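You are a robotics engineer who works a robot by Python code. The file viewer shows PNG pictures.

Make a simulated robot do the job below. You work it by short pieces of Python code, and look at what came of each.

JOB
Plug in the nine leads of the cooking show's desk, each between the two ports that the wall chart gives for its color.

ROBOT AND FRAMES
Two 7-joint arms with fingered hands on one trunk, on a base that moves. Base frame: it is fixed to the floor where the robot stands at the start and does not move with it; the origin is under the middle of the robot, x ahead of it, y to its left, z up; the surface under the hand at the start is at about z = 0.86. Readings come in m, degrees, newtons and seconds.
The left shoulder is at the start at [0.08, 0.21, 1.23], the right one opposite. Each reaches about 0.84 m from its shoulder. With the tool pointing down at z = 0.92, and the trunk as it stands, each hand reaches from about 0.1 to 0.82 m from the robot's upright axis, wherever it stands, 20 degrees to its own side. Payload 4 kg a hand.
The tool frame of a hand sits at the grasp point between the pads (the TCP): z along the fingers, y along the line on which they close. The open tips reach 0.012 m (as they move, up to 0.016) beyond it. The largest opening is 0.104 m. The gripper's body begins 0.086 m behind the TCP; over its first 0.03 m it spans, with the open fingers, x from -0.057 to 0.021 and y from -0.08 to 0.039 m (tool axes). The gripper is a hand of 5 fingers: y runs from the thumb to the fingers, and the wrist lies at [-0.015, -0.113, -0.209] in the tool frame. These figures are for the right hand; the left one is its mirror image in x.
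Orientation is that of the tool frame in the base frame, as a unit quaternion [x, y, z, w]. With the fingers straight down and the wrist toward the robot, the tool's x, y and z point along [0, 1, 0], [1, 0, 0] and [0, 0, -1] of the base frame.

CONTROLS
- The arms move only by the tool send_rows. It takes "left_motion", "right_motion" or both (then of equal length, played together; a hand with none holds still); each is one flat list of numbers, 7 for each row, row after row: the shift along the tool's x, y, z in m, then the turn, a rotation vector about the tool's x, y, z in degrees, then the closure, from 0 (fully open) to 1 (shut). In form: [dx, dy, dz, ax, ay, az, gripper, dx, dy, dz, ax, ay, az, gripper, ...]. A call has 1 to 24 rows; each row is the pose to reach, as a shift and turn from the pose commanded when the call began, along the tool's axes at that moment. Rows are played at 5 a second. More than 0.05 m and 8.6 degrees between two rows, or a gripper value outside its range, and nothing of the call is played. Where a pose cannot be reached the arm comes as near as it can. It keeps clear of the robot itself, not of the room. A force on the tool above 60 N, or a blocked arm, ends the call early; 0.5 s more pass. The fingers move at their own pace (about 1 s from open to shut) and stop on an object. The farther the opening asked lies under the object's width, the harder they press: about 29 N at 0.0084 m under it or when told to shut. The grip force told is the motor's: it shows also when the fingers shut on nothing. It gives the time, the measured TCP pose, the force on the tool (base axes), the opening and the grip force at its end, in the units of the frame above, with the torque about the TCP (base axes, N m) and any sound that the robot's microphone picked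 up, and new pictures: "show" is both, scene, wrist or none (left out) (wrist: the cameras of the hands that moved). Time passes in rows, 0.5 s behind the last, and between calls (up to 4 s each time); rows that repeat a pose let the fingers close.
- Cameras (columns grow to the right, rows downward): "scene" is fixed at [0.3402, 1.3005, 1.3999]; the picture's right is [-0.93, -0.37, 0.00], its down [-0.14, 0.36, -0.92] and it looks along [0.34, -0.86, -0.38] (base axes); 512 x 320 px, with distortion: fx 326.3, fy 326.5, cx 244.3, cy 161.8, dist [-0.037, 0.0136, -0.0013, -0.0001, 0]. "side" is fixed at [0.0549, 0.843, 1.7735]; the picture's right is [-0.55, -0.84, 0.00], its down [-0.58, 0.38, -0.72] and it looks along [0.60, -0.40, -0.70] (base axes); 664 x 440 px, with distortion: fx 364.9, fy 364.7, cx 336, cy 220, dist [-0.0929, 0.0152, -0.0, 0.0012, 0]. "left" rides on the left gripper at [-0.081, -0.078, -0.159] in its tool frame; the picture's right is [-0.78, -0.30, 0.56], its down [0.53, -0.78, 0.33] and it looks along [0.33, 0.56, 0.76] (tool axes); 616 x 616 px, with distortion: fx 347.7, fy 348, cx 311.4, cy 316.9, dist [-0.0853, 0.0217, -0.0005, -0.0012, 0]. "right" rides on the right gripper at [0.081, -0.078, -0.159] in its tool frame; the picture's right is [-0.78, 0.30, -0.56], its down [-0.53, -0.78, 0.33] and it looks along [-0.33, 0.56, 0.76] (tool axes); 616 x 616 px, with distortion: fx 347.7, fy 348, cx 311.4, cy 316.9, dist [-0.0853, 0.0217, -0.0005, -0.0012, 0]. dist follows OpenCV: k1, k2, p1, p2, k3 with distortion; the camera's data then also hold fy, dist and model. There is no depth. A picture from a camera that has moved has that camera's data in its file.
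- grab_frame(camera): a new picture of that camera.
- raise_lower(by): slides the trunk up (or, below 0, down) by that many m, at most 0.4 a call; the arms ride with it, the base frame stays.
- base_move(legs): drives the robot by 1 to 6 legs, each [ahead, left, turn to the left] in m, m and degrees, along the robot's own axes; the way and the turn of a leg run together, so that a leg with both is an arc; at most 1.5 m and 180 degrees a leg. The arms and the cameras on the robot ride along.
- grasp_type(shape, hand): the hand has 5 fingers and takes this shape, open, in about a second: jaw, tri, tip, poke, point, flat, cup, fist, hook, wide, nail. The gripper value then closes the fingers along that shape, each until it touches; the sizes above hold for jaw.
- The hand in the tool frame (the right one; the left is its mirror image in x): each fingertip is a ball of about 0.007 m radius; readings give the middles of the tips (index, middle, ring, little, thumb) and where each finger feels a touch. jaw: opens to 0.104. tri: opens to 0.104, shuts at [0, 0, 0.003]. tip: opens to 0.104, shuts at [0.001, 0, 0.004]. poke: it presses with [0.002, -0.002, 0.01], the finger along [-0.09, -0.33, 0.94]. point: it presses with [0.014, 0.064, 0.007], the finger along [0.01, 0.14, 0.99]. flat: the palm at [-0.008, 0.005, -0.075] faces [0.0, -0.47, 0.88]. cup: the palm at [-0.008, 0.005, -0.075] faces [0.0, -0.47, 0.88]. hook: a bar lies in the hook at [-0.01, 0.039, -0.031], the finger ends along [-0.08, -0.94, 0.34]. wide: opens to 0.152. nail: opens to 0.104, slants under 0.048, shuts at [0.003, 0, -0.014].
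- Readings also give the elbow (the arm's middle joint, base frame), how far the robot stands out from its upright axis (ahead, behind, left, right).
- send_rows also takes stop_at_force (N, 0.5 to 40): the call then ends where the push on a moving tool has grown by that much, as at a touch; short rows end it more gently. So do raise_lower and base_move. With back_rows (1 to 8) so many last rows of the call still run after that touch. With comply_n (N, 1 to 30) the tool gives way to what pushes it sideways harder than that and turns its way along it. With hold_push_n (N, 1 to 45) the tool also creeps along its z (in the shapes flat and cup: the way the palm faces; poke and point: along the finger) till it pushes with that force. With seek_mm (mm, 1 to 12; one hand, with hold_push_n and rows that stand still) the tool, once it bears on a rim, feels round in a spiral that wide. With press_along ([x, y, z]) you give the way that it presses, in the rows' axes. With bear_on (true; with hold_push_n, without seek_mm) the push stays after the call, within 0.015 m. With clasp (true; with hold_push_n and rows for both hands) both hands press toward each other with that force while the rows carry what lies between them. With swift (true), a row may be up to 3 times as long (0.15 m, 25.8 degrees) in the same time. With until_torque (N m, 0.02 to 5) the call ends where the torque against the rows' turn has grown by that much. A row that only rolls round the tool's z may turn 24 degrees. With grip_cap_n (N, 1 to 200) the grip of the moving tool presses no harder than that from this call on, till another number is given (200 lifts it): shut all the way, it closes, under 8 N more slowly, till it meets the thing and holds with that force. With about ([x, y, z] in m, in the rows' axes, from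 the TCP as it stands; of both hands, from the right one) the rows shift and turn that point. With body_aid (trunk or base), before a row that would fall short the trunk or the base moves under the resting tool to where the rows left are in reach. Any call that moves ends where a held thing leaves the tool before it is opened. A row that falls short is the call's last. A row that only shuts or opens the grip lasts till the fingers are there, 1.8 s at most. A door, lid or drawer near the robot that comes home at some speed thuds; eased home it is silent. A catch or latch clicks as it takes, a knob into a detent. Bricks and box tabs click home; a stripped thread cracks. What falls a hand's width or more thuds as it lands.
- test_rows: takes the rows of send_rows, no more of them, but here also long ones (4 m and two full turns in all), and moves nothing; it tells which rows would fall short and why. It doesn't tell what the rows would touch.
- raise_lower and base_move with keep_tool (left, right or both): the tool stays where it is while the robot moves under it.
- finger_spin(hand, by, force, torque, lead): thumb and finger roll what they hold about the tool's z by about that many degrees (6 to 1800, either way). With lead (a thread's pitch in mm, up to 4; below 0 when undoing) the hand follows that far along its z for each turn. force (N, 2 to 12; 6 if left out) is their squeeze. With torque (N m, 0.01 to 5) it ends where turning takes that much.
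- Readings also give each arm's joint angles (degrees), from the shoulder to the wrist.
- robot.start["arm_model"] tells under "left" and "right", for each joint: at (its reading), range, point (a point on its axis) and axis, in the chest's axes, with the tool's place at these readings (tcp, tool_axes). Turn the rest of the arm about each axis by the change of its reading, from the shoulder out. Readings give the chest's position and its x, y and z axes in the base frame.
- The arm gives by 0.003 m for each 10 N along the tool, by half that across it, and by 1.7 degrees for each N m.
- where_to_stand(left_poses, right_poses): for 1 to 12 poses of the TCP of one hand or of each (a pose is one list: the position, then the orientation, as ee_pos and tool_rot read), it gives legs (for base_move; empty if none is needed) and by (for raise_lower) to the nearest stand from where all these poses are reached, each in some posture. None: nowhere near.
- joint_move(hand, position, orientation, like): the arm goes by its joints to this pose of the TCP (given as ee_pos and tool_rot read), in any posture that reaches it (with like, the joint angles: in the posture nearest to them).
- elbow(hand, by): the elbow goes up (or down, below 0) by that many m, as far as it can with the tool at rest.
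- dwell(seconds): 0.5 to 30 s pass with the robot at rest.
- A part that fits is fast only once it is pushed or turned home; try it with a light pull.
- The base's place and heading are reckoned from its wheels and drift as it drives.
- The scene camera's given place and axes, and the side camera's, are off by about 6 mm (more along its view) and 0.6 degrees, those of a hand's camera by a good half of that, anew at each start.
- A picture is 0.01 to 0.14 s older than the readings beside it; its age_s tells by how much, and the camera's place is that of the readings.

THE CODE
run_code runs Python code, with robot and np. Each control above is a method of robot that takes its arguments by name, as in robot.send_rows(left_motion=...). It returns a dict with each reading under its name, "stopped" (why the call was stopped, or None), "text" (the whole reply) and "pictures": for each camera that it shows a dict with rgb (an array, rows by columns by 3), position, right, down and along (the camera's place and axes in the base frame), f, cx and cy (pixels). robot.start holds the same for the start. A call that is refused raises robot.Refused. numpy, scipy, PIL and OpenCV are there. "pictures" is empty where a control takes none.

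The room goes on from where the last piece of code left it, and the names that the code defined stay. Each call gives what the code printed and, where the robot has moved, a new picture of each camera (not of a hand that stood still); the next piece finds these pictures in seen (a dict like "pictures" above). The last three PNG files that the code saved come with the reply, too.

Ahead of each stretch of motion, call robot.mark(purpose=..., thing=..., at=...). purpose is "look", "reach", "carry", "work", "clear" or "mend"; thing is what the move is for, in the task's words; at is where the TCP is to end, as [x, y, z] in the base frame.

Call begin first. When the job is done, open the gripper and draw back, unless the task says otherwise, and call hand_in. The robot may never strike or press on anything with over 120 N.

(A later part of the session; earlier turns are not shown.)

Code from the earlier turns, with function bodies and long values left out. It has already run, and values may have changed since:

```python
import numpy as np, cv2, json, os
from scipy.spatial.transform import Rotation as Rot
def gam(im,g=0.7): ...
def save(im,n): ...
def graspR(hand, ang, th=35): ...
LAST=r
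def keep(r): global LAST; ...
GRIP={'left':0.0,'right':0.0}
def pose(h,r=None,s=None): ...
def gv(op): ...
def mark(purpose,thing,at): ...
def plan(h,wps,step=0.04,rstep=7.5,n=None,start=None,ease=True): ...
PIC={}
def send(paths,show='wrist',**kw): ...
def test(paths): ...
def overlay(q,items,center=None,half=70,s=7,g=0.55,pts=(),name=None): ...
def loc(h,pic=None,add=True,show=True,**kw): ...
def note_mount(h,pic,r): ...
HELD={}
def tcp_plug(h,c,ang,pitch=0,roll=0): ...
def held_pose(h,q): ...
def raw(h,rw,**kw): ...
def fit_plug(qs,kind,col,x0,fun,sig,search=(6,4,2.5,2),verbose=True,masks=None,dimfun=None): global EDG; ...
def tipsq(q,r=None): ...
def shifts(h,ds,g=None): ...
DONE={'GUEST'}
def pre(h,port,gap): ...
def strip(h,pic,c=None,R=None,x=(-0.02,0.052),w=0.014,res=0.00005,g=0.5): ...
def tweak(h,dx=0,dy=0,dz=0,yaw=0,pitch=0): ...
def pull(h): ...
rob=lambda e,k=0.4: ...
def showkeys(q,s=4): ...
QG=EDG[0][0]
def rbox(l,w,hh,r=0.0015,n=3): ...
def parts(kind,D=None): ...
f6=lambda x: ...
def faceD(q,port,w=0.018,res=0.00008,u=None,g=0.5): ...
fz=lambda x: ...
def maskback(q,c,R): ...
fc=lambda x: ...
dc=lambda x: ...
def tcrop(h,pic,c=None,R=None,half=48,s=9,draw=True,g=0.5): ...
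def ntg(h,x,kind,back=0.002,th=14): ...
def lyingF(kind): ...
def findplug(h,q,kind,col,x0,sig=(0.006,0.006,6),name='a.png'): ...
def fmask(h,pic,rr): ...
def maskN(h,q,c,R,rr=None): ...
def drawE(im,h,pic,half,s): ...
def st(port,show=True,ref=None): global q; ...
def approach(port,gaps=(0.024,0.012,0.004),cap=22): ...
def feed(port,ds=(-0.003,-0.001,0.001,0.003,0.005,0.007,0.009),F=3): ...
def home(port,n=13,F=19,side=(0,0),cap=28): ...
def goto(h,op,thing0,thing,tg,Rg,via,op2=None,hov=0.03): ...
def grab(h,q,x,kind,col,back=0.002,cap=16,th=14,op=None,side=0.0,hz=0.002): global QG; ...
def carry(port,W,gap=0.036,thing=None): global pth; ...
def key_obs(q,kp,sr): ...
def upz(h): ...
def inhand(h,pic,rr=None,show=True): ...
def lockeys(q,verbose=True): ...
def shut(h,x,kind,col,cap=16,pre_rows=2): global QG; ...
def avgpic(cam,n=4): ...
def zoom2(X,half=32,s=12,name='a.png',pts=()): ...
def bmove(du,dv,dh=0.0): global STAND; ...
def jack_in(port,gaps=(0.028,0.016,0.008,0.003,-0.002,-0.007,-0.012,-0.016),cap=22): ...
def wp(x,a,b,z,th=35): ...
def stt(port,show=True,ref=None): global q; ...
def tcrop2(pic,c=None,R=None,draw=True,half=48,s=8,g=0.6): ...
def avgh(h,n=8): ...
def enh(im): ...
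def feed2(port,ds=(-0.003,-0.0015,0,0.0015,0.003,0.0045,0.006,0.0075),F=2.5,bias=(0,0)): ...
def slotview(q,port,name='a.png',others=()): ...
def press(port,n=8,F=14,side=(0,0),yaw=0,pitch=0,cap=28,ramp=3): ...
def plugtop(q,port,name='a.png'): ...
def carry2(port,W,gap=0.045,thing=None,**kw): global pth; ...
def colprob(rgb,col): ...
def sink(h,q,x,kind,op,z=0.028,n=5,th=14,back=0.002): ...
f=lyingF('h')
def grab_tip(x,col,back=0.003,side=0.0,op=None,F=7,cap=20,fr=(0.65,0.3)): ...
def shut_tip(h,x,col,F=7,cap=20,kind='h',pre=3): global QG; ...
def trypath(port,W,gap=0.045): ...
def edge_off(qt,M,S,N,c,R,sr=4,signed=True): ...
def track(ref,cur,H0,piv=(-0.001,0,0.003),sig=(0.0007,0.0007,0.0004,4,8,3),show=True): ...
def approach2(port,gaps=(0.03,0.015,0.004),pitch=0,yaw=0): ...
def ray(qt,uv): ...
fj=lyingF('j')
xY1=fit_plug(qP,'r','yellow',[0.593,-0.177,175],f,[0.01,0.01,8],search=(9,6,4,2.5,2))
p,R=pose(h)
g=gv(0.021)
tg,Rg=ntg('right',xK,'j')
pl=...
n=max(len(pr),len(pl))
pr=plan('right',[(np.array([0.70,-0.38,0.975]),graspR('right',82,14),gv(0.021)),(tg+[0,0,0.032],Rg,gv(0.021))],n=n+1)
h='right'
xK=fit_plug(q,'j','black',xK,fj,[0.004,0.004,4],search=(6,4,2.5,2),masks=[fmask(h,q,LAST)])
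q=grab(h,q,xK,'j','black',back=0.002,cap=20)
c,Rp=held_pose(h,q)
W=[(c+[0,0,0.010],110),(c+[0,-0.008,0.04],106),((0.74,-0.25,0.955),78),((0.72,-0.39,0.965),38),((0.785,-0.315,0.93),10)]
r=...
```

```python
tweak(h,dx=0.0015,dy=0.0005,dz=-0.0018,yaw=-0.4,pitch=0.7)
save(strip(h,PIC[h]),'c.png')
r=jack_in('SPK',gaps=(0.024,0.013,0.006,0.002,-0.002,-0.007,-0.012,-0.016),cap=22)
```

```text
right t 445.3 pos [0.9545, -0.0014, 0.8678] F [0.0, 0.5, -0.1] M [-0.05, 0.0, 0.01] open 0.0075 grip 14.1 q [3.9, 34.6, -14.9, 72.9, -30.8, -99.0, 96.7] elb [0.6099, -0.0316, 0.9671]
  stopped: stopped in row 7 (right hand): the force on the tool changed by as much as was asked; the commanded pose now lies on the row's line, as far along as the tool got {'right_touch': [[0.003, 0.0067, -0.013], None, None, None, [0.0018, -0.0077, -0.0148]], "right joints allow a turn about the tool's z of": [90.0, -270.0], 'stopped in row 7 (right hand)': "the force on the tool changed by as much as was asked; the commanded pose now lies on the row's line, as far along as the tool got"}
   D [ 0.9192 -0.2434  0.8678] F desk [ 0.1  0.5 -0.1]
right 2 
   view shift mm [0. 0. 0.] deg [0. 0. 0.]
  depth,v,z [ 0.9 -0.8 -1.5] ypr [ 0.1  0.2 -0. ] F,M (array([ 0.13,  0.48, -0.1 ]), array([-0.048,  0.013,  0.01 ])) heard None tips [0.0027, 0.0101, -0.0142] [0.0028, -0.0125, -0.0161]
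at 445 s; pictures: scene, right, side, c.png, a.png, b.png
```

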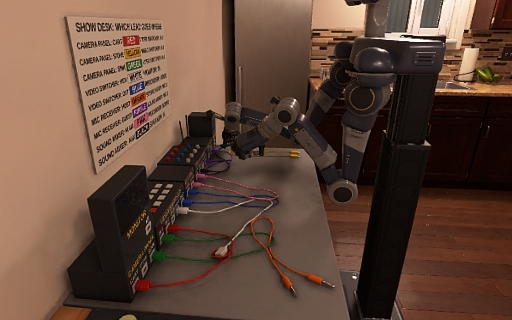

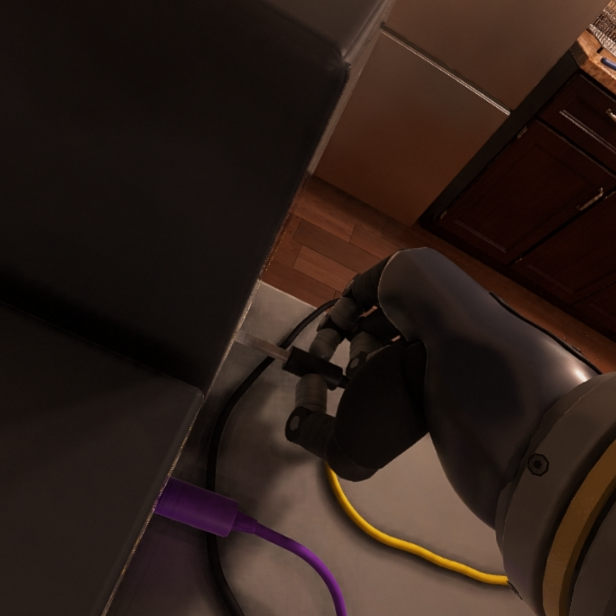

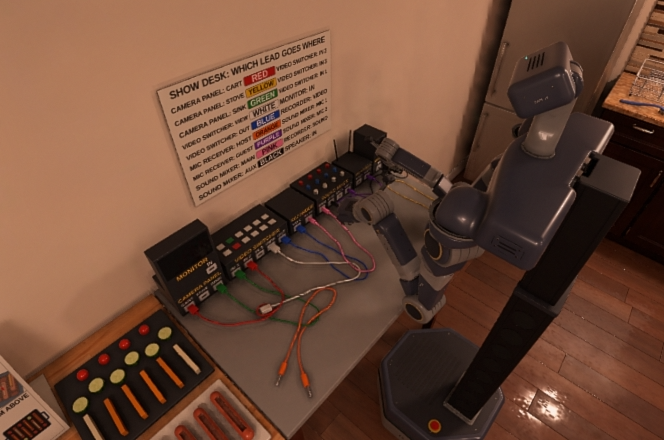

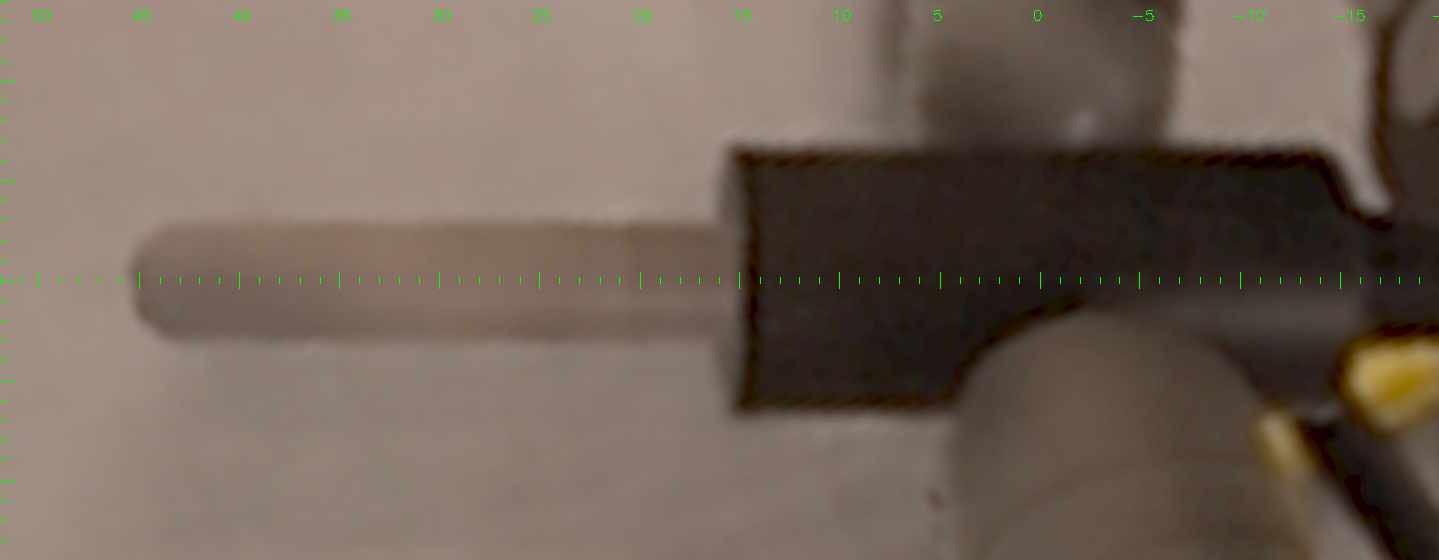

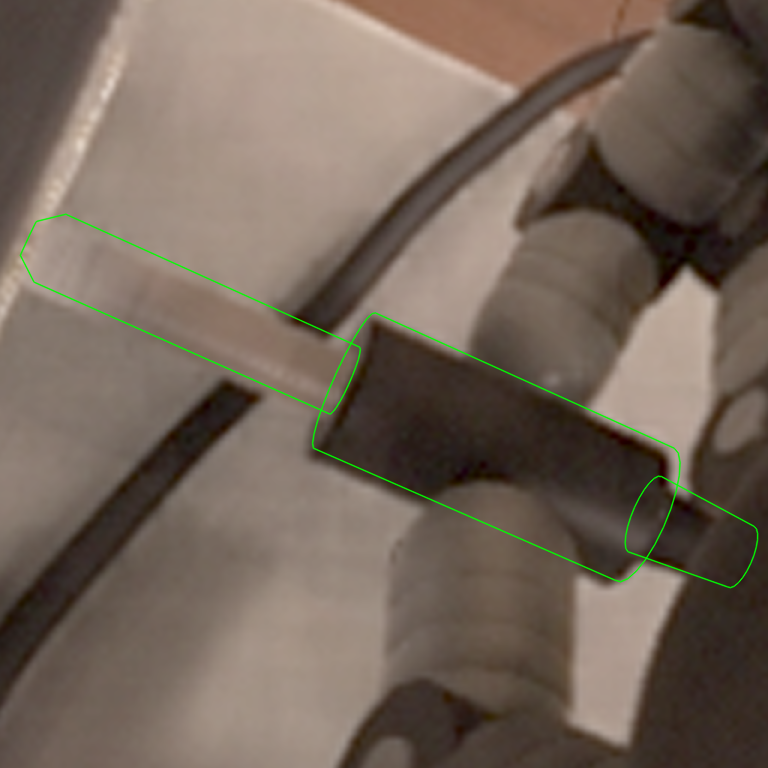

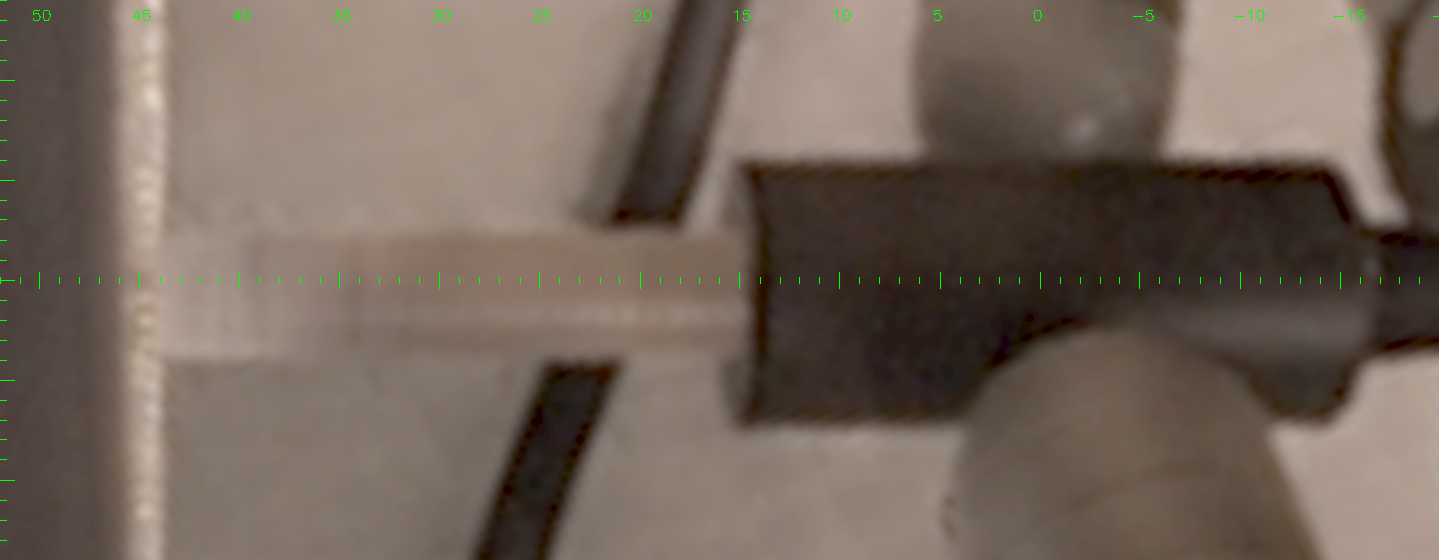

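```python
mark('mend','black lead, plug into SPK',pose(h)[0]+[0.014,0,0.0026])
dz=0.0026
r=raw(h,shifts(h,[[-0.002,-0.0002,0.001],[-0.002,-0.0003,dz],[0.0,-0.0003,dz],[0.003,-0.0003,dz],[0.007,-0.0003,dz],[0.011,-0.0003,dz],[0.015,-0.0003,dz]]),stop_at_force=4)
st('SPK'); save(strip(h,q),'b.png')
```

```text
right t 447.6 pos [0.9651, 0.0026, 0.8719] F [-0.7, -0.4, -0.5] M [-0.04, 0.01, 0.0] open 0.0069 grip 16.4 q [3.4, 36.9, -14.5, 69.8, -30.4, -98.3, 97.0] elb [0.6207, -0.0252, 0.9739]
  stopped: stopped in row 7 (right hand): the force on the tool changed by as much as was asked; the commanded pose now lies on the row's line, as far along as the tool got {'right_touch': [[0.0026, 0.0066, -0.0132], None, None, None, [0.0026, -0.0087, -0.0138]], "right joints allow a turn about the tool's z of": [90.0, -260.0], 'stopped in row 7 (right hand)': "the force on the tool changed by as much as was asked; the commanded pose now lies on the row's line, as far along as the tool got"}
   D [ 0.9305 -0.2423  0.8719] F desk [-0.8 -0.2 -0.5]
right 2 
   view shift mm [0. 0. 0.] deg [0. 0. 0.]
  depth,v,z [12.1  0.6  1.7] ypr [ 0.1  0.2 -0. ] F,M (array([-0.78, -0.2 , -0.5 ]), array([-0.036,  0.02 ,  0.   ])) heard None tips [0.0033, 0.0099, -0.013] [0.0036, -0.0129, -0.0151]
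at 448 s; pictures: scene, right, side, a.png, b.png
```

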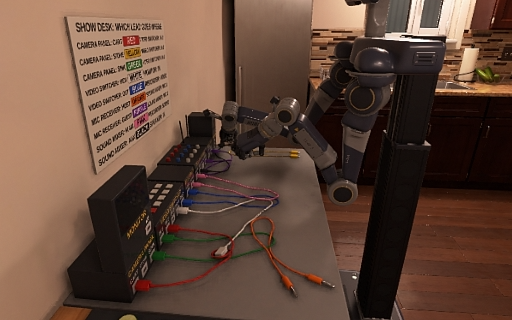

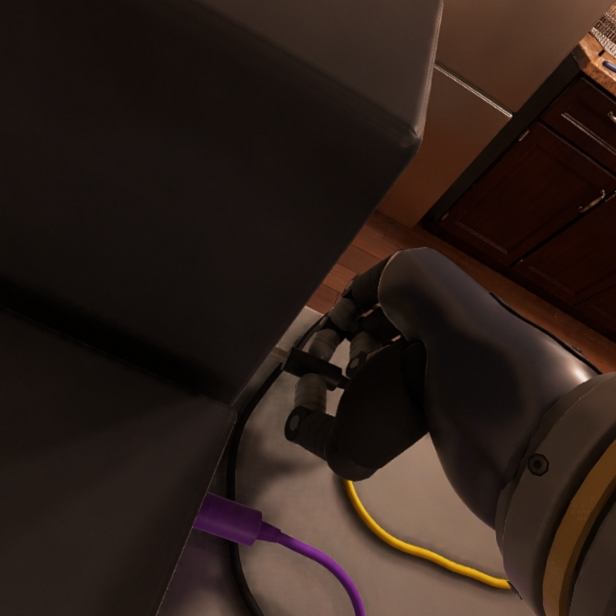

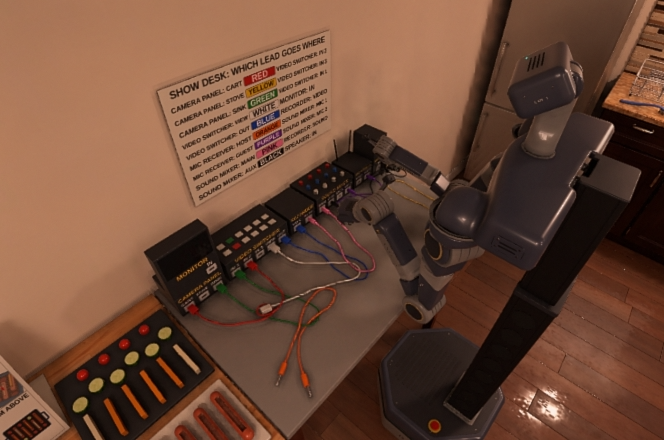

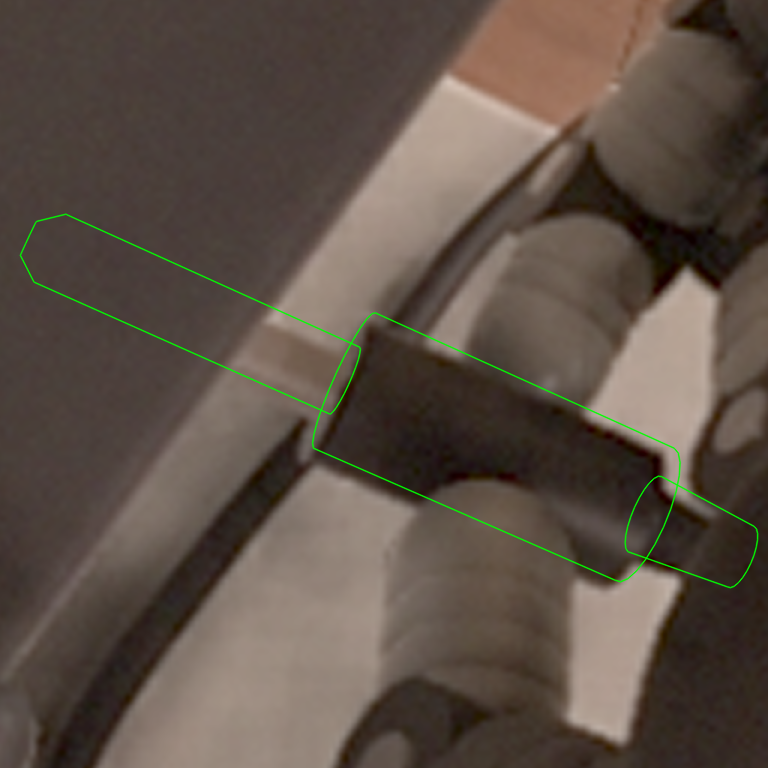

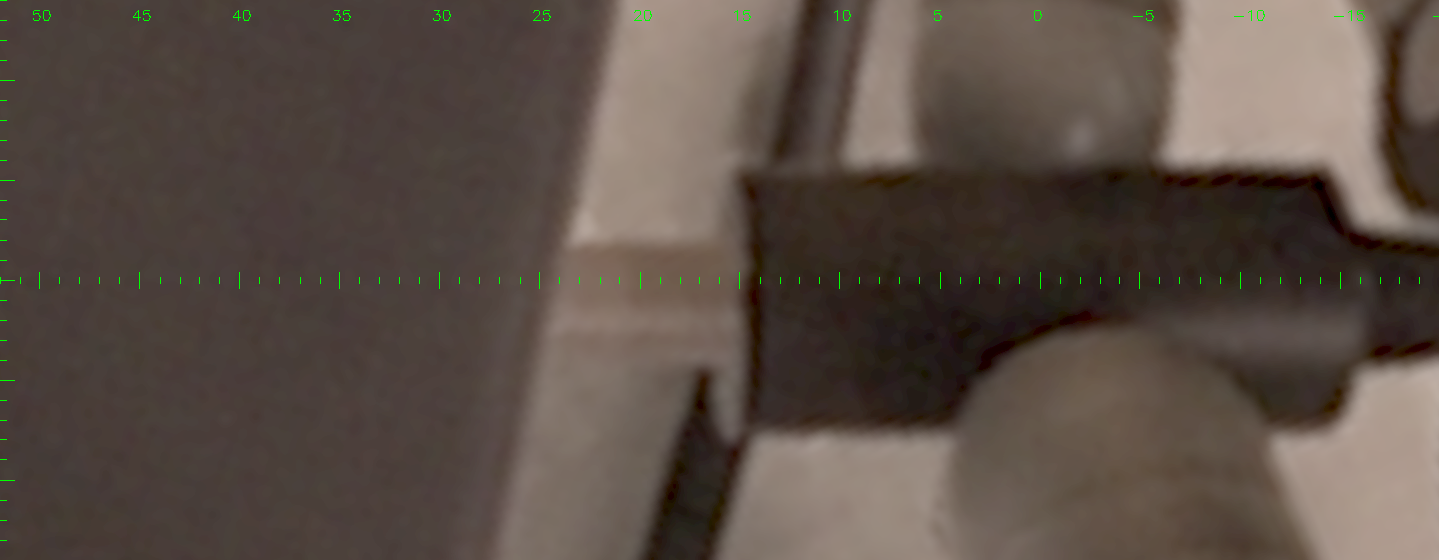

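```python
r=home('SPK',n=19,F=19,side=(0,-0.0005))
if r.get('heard')=='snap':
    r=pull(h)
save(gam(avgh('left',2)['rgb'],0.6),'b.png')
```

```text
right t 451.7 pos [0.984, 0.0073, 0.87] F [-18.5, -2.3, 1.5] M [0.08, -0.25, -0.09] open 0.0065 grip 28.6 q [2.4, 41.5, -13.9, 61.9, -29.7, -96.0, 98.7] elb [0.6369, -0.019, 0.9857]
  stopped: None {'left_mean force': [-0.13, 0.05, 0.06], 'right_mean force': [-11.66, -2.75, 0.61], 'right_touch': [[0.0028, 0.0055, -0.0133], None, None, None, [-0.0003, -0.0078, -0.0157]], "right joints allow a turn about the tool's z of": [70.0, -220.0], 'heard': 'snap'}
   D [ 0.95   -0.2426  0.87  ] F desk [-18.5   2.6   1.5]
right 2 
   view shift mm [0. 0. 0.] deg [0. 0. 0.]
  depth,v,z [33.8  0.6  0.6] ypr [-0.3  0.4 -0.1] F,M (array([-11.97,   0.37,   0.61]), array([ 0.012, -0.262, -0.09 ])) heard snap tips [0.0026, 0.0094, -0.0141] [0.0002, -0.0112, -0.0164]
right t 453.0 pos [0.9833, 0.0066, 0.8722] F [5.7, 1.3, -1.4] M [-0.03, 0.13, 0.03] open 0.0059 grip 28.1 q [2.7, 39.8, -14.0, 65.3, -30.0, -96.7, 97.7] elb [0.6321, -0.0217, 0.9815]
  stopped: None {'left_mean force': [-0.23, 0.01, 0.02], 'right_mean force': [0.86, -0.42, -0.38], 'right_touch': [[0.0046, 0.0066, -0.0131], None, None, None, [0.0034, -0.0079, -0.0141]], "right joints allow a turn about the tool's z of": [80.0, -240.0]}
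   D [ 0.9491 -0.2431  0.8722] F desk [ 5.8 -0.2 -1.4]
pull [ 5.84 -0.22 -1.4 ] moved mm -0.9
at 453 s; pictures: scene, right, side, a.png, b.png
```

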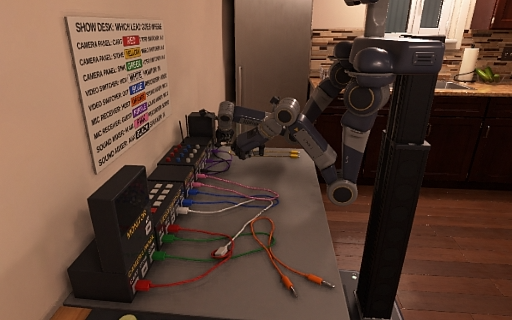

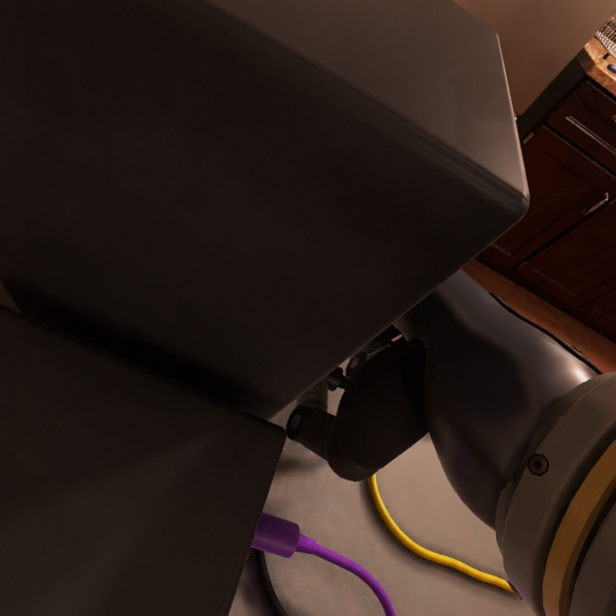

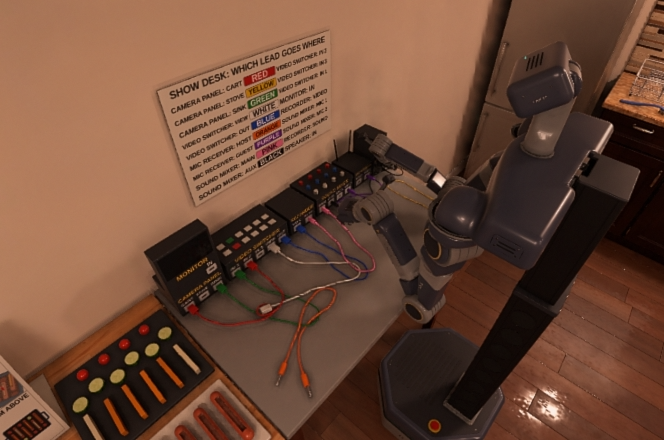

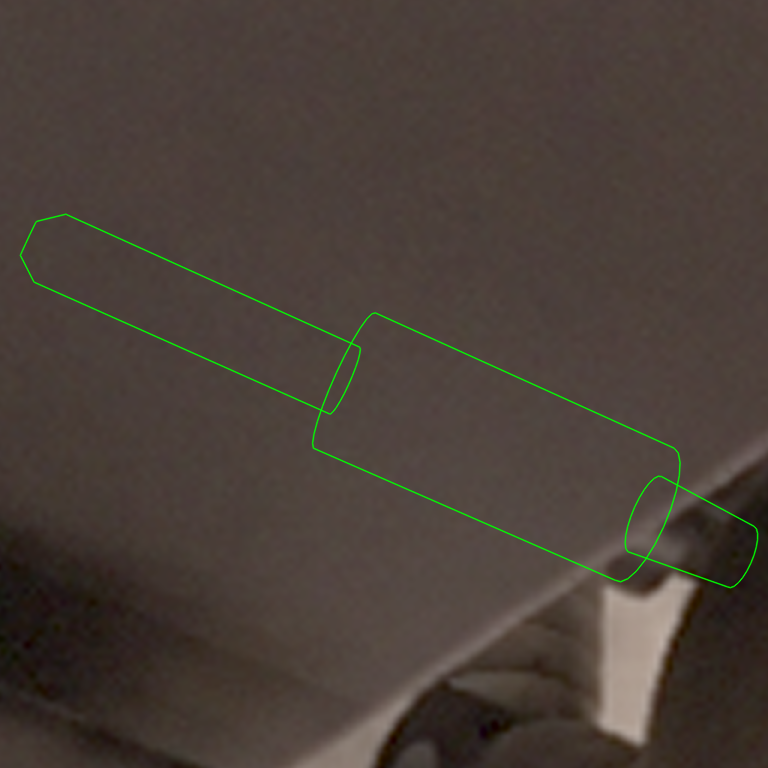

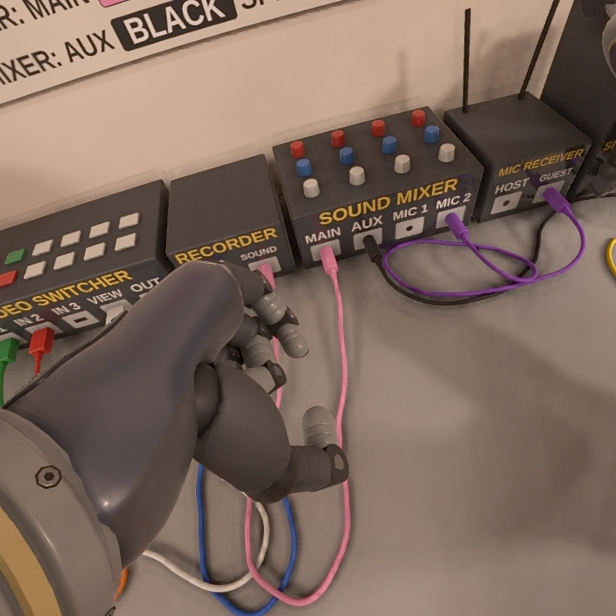

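```python
DONE.add('SPK')
h='right'; p,R=pose(h); g=gv(0.021)
mark('clear','black lead',p+[-0.012,0,0.024])
GRIP[h]=g; send({h:[(p,R,g),(p,R,g),(p+[-0.002,0,0.007],R,g),(p+[-0.012,0,0.024],R,g)]},show=None)
TH=35; h='left'
Rg=graspR(h,xY1[2]-360,35); tg=wp([xY1[0],xY1[1],xY1[2]-360],-0.003,0,0.0105)[0]
mark('reach','yellow lead',tg)
r=keep(robot.grasp_type(shape='tip',hand='left')); GRIP['left']=0.0
pr=plan('right',[(np.array([0.86,-0.27,0.95]),graspR('right',8,14),gv(0.021)),(np.array([0.74,-0.45,0.985]),graspR('right',40,14),gv(0.021)),(np.array([0.66,-0.575,0.985]),graspR('right',60,14),gv(0.021))])
wl=[(np.array([0.70,0.02,0.975]),graspR('left',-125,30),gv(0.03)),(np.array([0.62,-0.12,0.945]),graspR('left',-168,34),gv(0.03)),(tg+[0,0,0.035],Rg,gv(0.03))]
pl=plan('left',wl); print(len(pr),len(pl)); pl=plan('left',wl,n=len(pl)+2)
r=test({'left':pl,'right':pr+[pr[-1]]*(len(pl)-len(pr))})
if 'every row' in r['text']:
    r=send({'left':pl,'right':pr}); note_mount(h,PIC[h],r); q=lockeys(loc(h))
    xY1=fit_plug(q,'r','yellow',[xY1[0],xY1[1],xY1[2]-360],f,[0.004,0.004,4],search=(6,4,2.5,2),masks=[fmask(h,q,LAST)])
    xY2=fit_plug(q,'r','yellow',[0.59,-0.228,-182],f,[0.008,0.008,6],search=(9,6,4,2.5,2),masks=[fmask(h,q,LAST)])
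    overlay(q,[('h',)+f(xY1),('h',)+f(xY2)],half=90,s=5,name='a.png',pts=tipsq(q)); print(LAST['left_fingertips'])
```

```text
right t 455.4 pos [0.967, 0.0015, 0.8941] F [0.6, -0.9, -0.2] M [0.02, 0.03, 0.02] open 0.0213 grip 0.2 q [3.2, 38.8, -13.9, 71.5, -30.6, -101.1, 94.7] elb [0.6265, -0.0239, 0.9774]
  stopped: None {"right joints allow a turn about the tool's z of": [90.0, -260.0]}
   D [ 0.9321 -0.2438  0.8941] err mm [-5.1 -0.7 -2.1] deg [ 0.   0.1 -0.1] rows 4
13 15
every row is in reach
left fingertips at the last pose, as now bent (base frame): [[0.642, -0.08, 0.907], [0.662, -0.013, 0.942], [0.679, -0.006, 0.939], [0.692, -0.001, 0.938], [0.616, 0.034, 0.907]]
right fingertips at the last pose, as now bent (base frame): [[0.808, -0.395, 0.999], [0.782, -0.407, 1.029], [0.774, -0.423, 1.032], [0.769, -0.434, 1.036], [0.773, -0.385, 1.0]]
left t 460.8 pos [0.6307, -0.0229, 0.908] F [-1.1, 0.1, 0.1] M [-0.01, 0.0, -0.02] open 0.0277 grip 0.1 q [-48.3, 36.8, 3.5, 68.7, 47.1, -95.4, -25.4] elb [0.4875, 0.2615, 0.9718]
  stopped: None {"left joints allow a turn about the tool's z of": [60.0, -90.0], "right joints allow a turn about the tool's z of": [160.0, -80.0]}
   D [ 0.6009 -0.1802  0.908 ] err mm [ 1.1  0.6 -0.4] deg [-0.3 -0.1  0.1] rows 17
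right t 460.8 pos [0.7906, -0.3895, 0.9848] F [0.3, -0.2, 2.0] M [-0.01, 0.02, 0.0] open 0.0211 grip 0.0 q [68.1, 43.8, 10.7, 82.9, 29.1, -105.8, -29.8] elb [0.5739, -0.2078, 0.9936]
  stopped: None {"left joints allow a turn about the tool's z of": [60.0, -90.0], "right joints allow a turn about the tool's z of": [160.0, -80.0]}
   D [ 0.6603 -0.5757  0.9848] err mm [ 0.3 -0.7 -0.2] deg [-0.1 -0.1 -0.1] rows 17
left 2 
   view shift mm [0. 0. 0.] deg [0. 0. 0.]
yellow fit [   0.5976   -0.1774 -181.9662] n 70 inl 65 med px 0.15
yellow fit [   0.5946   -0.2251 -186.2815] n 87 inl 75 med px 0.17
crop origin 232 329 scale 5
[[0.0001, 0.0227, 0.0046], [0.0087, -0.0041, -0.0467], [0.0252, -0.007, -0.0555], [0.0376, -0.0083, -0.0629], [-0.0001, -0.0241, 0.0024]]
at 461 s; pictures: scene, right, left, side, a.png
```

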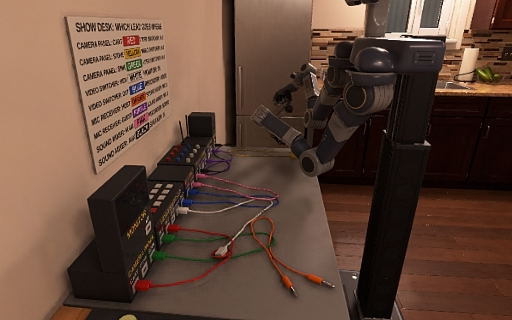

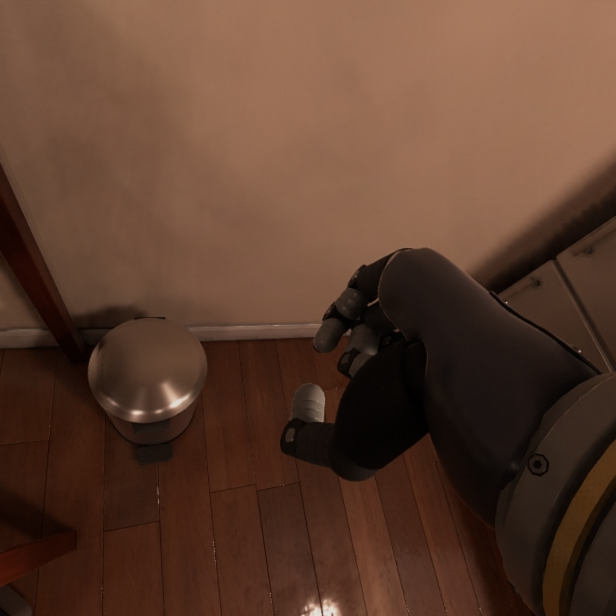

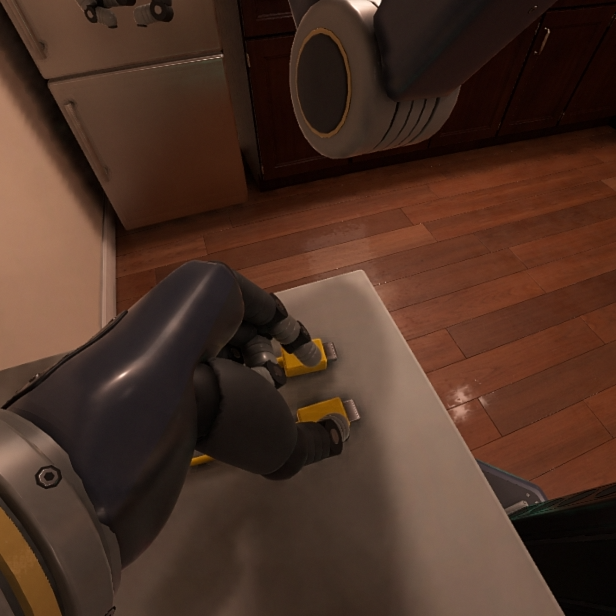

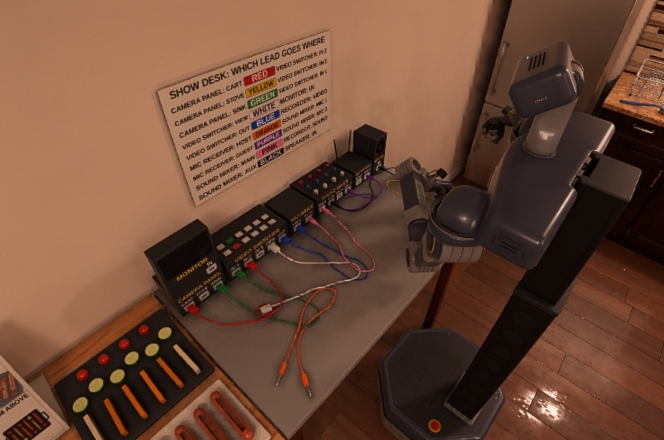

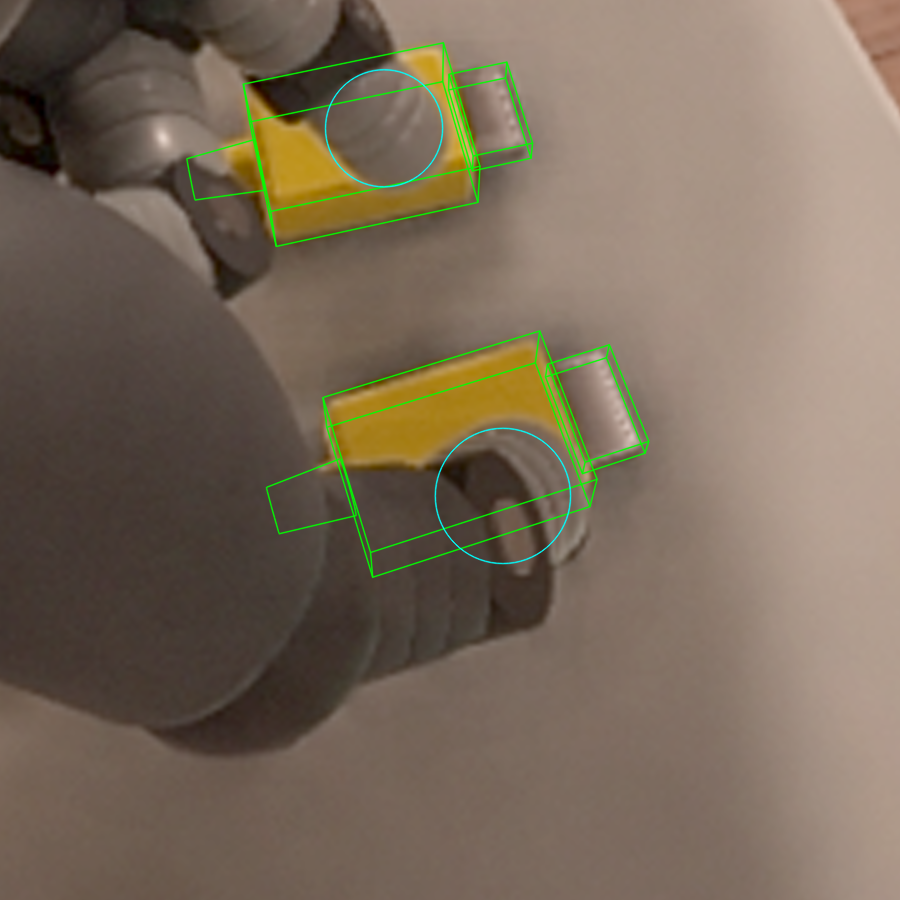

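```python
q,xY1=grab_tip(xY1,'yellow',back=0.0045)
H0={k:(v.copy() if hasattr(v,'copy') else v) for k,v in HELD[h].items()}
c,Rp=held_pose(h,q); a0=xY1[2]
W=[(c+[0,0,0.010],a0),(c+[0.004,0.012,0.04],a0+4),((0.635,-0.07,0.945),-158),((0.685,0.08,0.965),-115),((0.745,0.24,0.975),-62),((0.805,0.36,0.945),-16)]
trypath('IN3',W);
```

```text
left t 462.0 pos [0.6322, -0.0184, 0.8756] F [1.1, 0.4, 0.2] M [-0.02, -0.01, 0.01] open 0.0277 grip 0.0 q [-47.6, 34.8, 3.3, 65.3, 46.7, -92.2, -29.2] elb [0.4828, 0.2683, 0.9666]
  stopped: None {"left joints allow a turn about the tool's z of": [60.0, -110.0]}
   D [ 0.6035 -0.1763  0.8756] F desk [1.2 0.1 0.2]
left t 463.7 pos [0.6333, -0.02, 0.8727] F [-0.1, -1.0, 6.7] M [-0.13, 0.0, 0.0] open 0.0122 grip 20.5 q [-47.6, 34.8, 3.4, 64.7, 47.0, -91.6, -29.7] elb [0.4828, 0.2683, 0.9666]
  stopped: None {'left_mean force': [0.07, -0.29, 5.73], 'left_touch': [[0.001, 0.0132, 0.0059], None, None, None, [-0.0009, -0.0094, 0.0028]], 'right_mean force': [0.08, -0.04, 0.0], "left joints allow a turn about the tool's z of": [50.0, -150.0]}
   D [ 0.6042 -0.1781  0.8727] tips [0.0007, 0.0147, 0.0051] [-0.0009, -0.0152, 0.0021]
[[0.0007, 0.0147, 0.0051], [0.0079, -0.0029, -0.0496], [0.0248, -0.0073, -0.0575], [0.0364, -0.0075, -0.0628], [-0.0009, -0.0152, 0.0021]]
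left 2 
   view shift mm [0. 0. 0.] deg [0. 0. 0.]
yellow fit [   0.5963   -0.1791 -181.8042] n 99 inl 75 med px 0.32
in hand: centre [-1.8  0.5 10.4] skew yaw,pitch(-up),roll [ 0.2  0.1 -0.1]
crop origin 267 327 scale 8
[-5.1 14.2  3. ]
[ -5.6 -15.7   6.3]
up -0.007530655486675213
27
left hand would fall short: row 13 (row 13: joint 6 at its end (1 is at the shoulder); short by 0.044 m and 189.0 degrees; another posture of the arm reaches the last pose; with body_aid the robot looks for a place from which the rows are in reach)
left fingertips at the last pose, as now bent (base frame): [[0.758, 0.621, 0.885], [0.726, 0.594, 0.925], [0.709, 0.586, 0.922], [0.697, 0.581, 0.92], [0.765, 0.592, 0.887]]
at 464 s; pictures: scene, left, side, a.png
```

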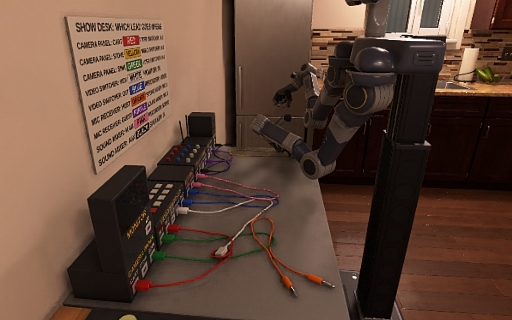

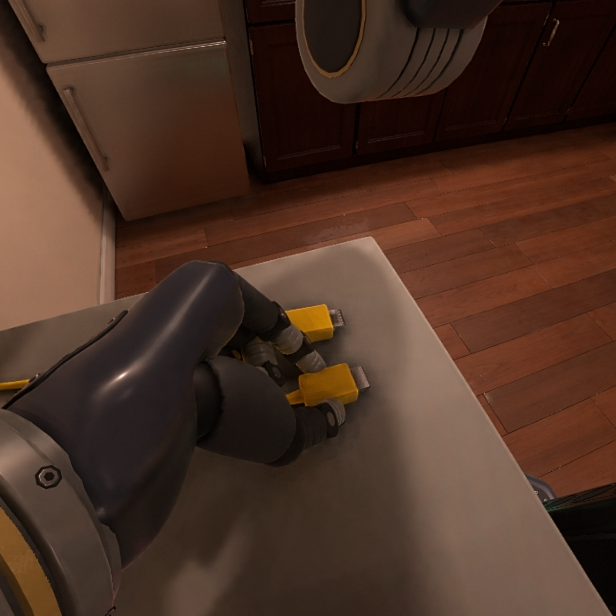

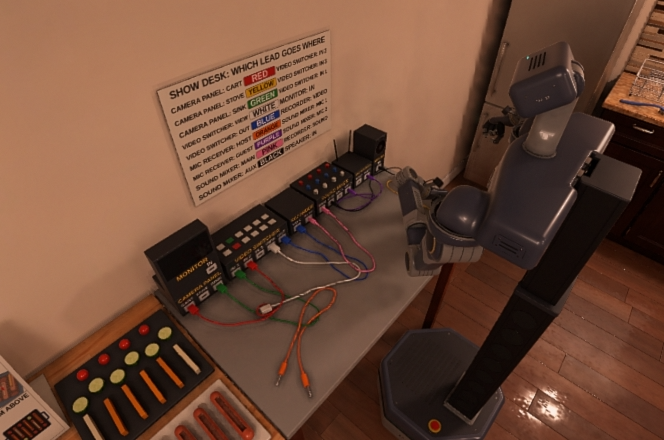

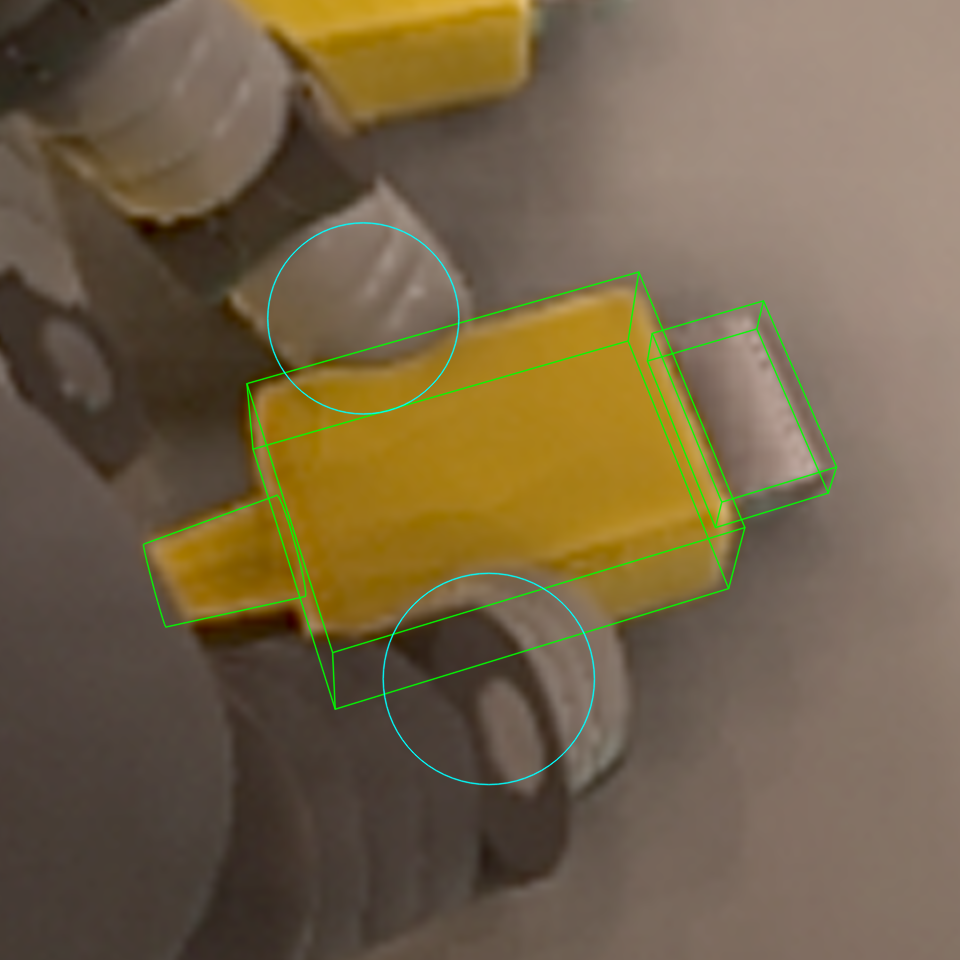

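```python
cp=pre(h,'IN3',0.045); pth=plan(h,[tcp_plug(h,np.array(w[0],float),*w[1:])+(1,) for w in W+[(cp+[-0.012,0,0.005],0),(cp,0)]])
print(np.degrees(Rot.from_matrix(pose(h)[1].T@pth[23][1]).magnitude()))
r=test({h:pth[:24]})
```

```text
169.58084360749493
every row is in reach
left fingertips at the last pose, as now bent (base frame): [[0.692, 0.58, 0.938], [0.655, 0.56, 0.977], [0.637, 0.555, 0.974], [0.624, 0.554, 0.973], [0.693, 0.55, 0.94]]
at 464 s; pictures: scene, side
```

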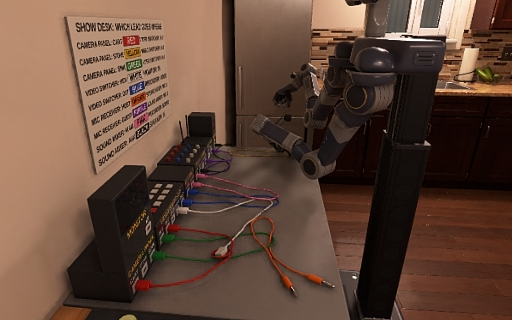

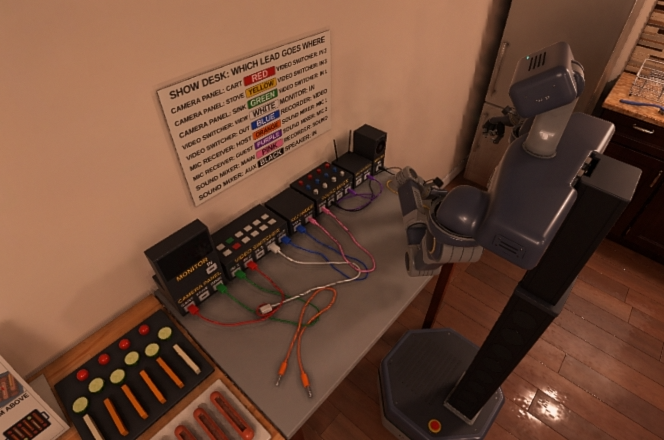

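```python
W=[(c+[0,0,0.010],a0),(c+[0.004,0.012,0.04],a0+4),((0.635,-0.07,0.945),-158),((0.685,0.08,0.965),-115),((0.745,0.25,0.975),-62),((0.80,0.40,0.955),-20),((0.855,0.445,0.922),-4)]
r=carry2('IN3',W)
c,R=track(QG,PIC[h],H0,piv=(-0.005,0,0.003)); save(np.hstack([tcrop2(QG,H0['c'],H0['R'],half=48,s=8),tcrop2(PIC[h],c,R,half=48,s=8)]),'a.png')
```

```text
left t 470.6 pos [0.7599, 0.6045, 0.892] F [-0.5, -0.1, -0.7] M [-0.02, 0.04, -0.03] open 0.0121 grip 9.4 q [-20.8, 15.8, 31.1, 97.0, -39.8, -72.1, 89.4] elb [0.4159, 0.3399, 0.9309]
  stopped: None {'left_touch': [[0.0001, 0.0114, 0.0036], None, None, None, [-0.0005, -0.0096, 0.0038]], "left joints allow a turn about the tool's z of": [60.0, -190.0]}
   D [0.8883 0.3922 0.892 ] err mm [ 0.1 -1.3  1.2] deg [-0.2  0.2 -0.1] rows 28
left 2 STOVE(2.0,-0.6|0.98) IN3(3.0,-0.4|0.98) MON(3.0,-0.9|0.97)
   view shift mm [-1.7  0.5 -0.5] deg [-0.02 -0.01 -0.08]
   keys n 830 med 0.12 shift mm [ 0.7 -0.   0.5] [-0.05 -0.02 -0.05] size [ 1.37 -0.05]
  depth,v,z [-43.5  -0.3   0. ] ypr [-0.1  0.3 -0.2] F,M (array([-0.51,  0.03, -0.7 ]), array([-0.009,  0.044, -0.03 ])) heard None tips [-0.0003, 0.0149, 0.004] [-0.0014, -0.0153, 0.0033]
track d mm [-0.34 -0.4  -0.42] ypr [ 0.3  4.1 -1.6] sd [0.15 0.27 0.36] [0.6 1.8 2.3] tip [-0.2  -0.33  1.65] n 69
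at 471 s; pictures: scene, left, side, b.png, a.png
```

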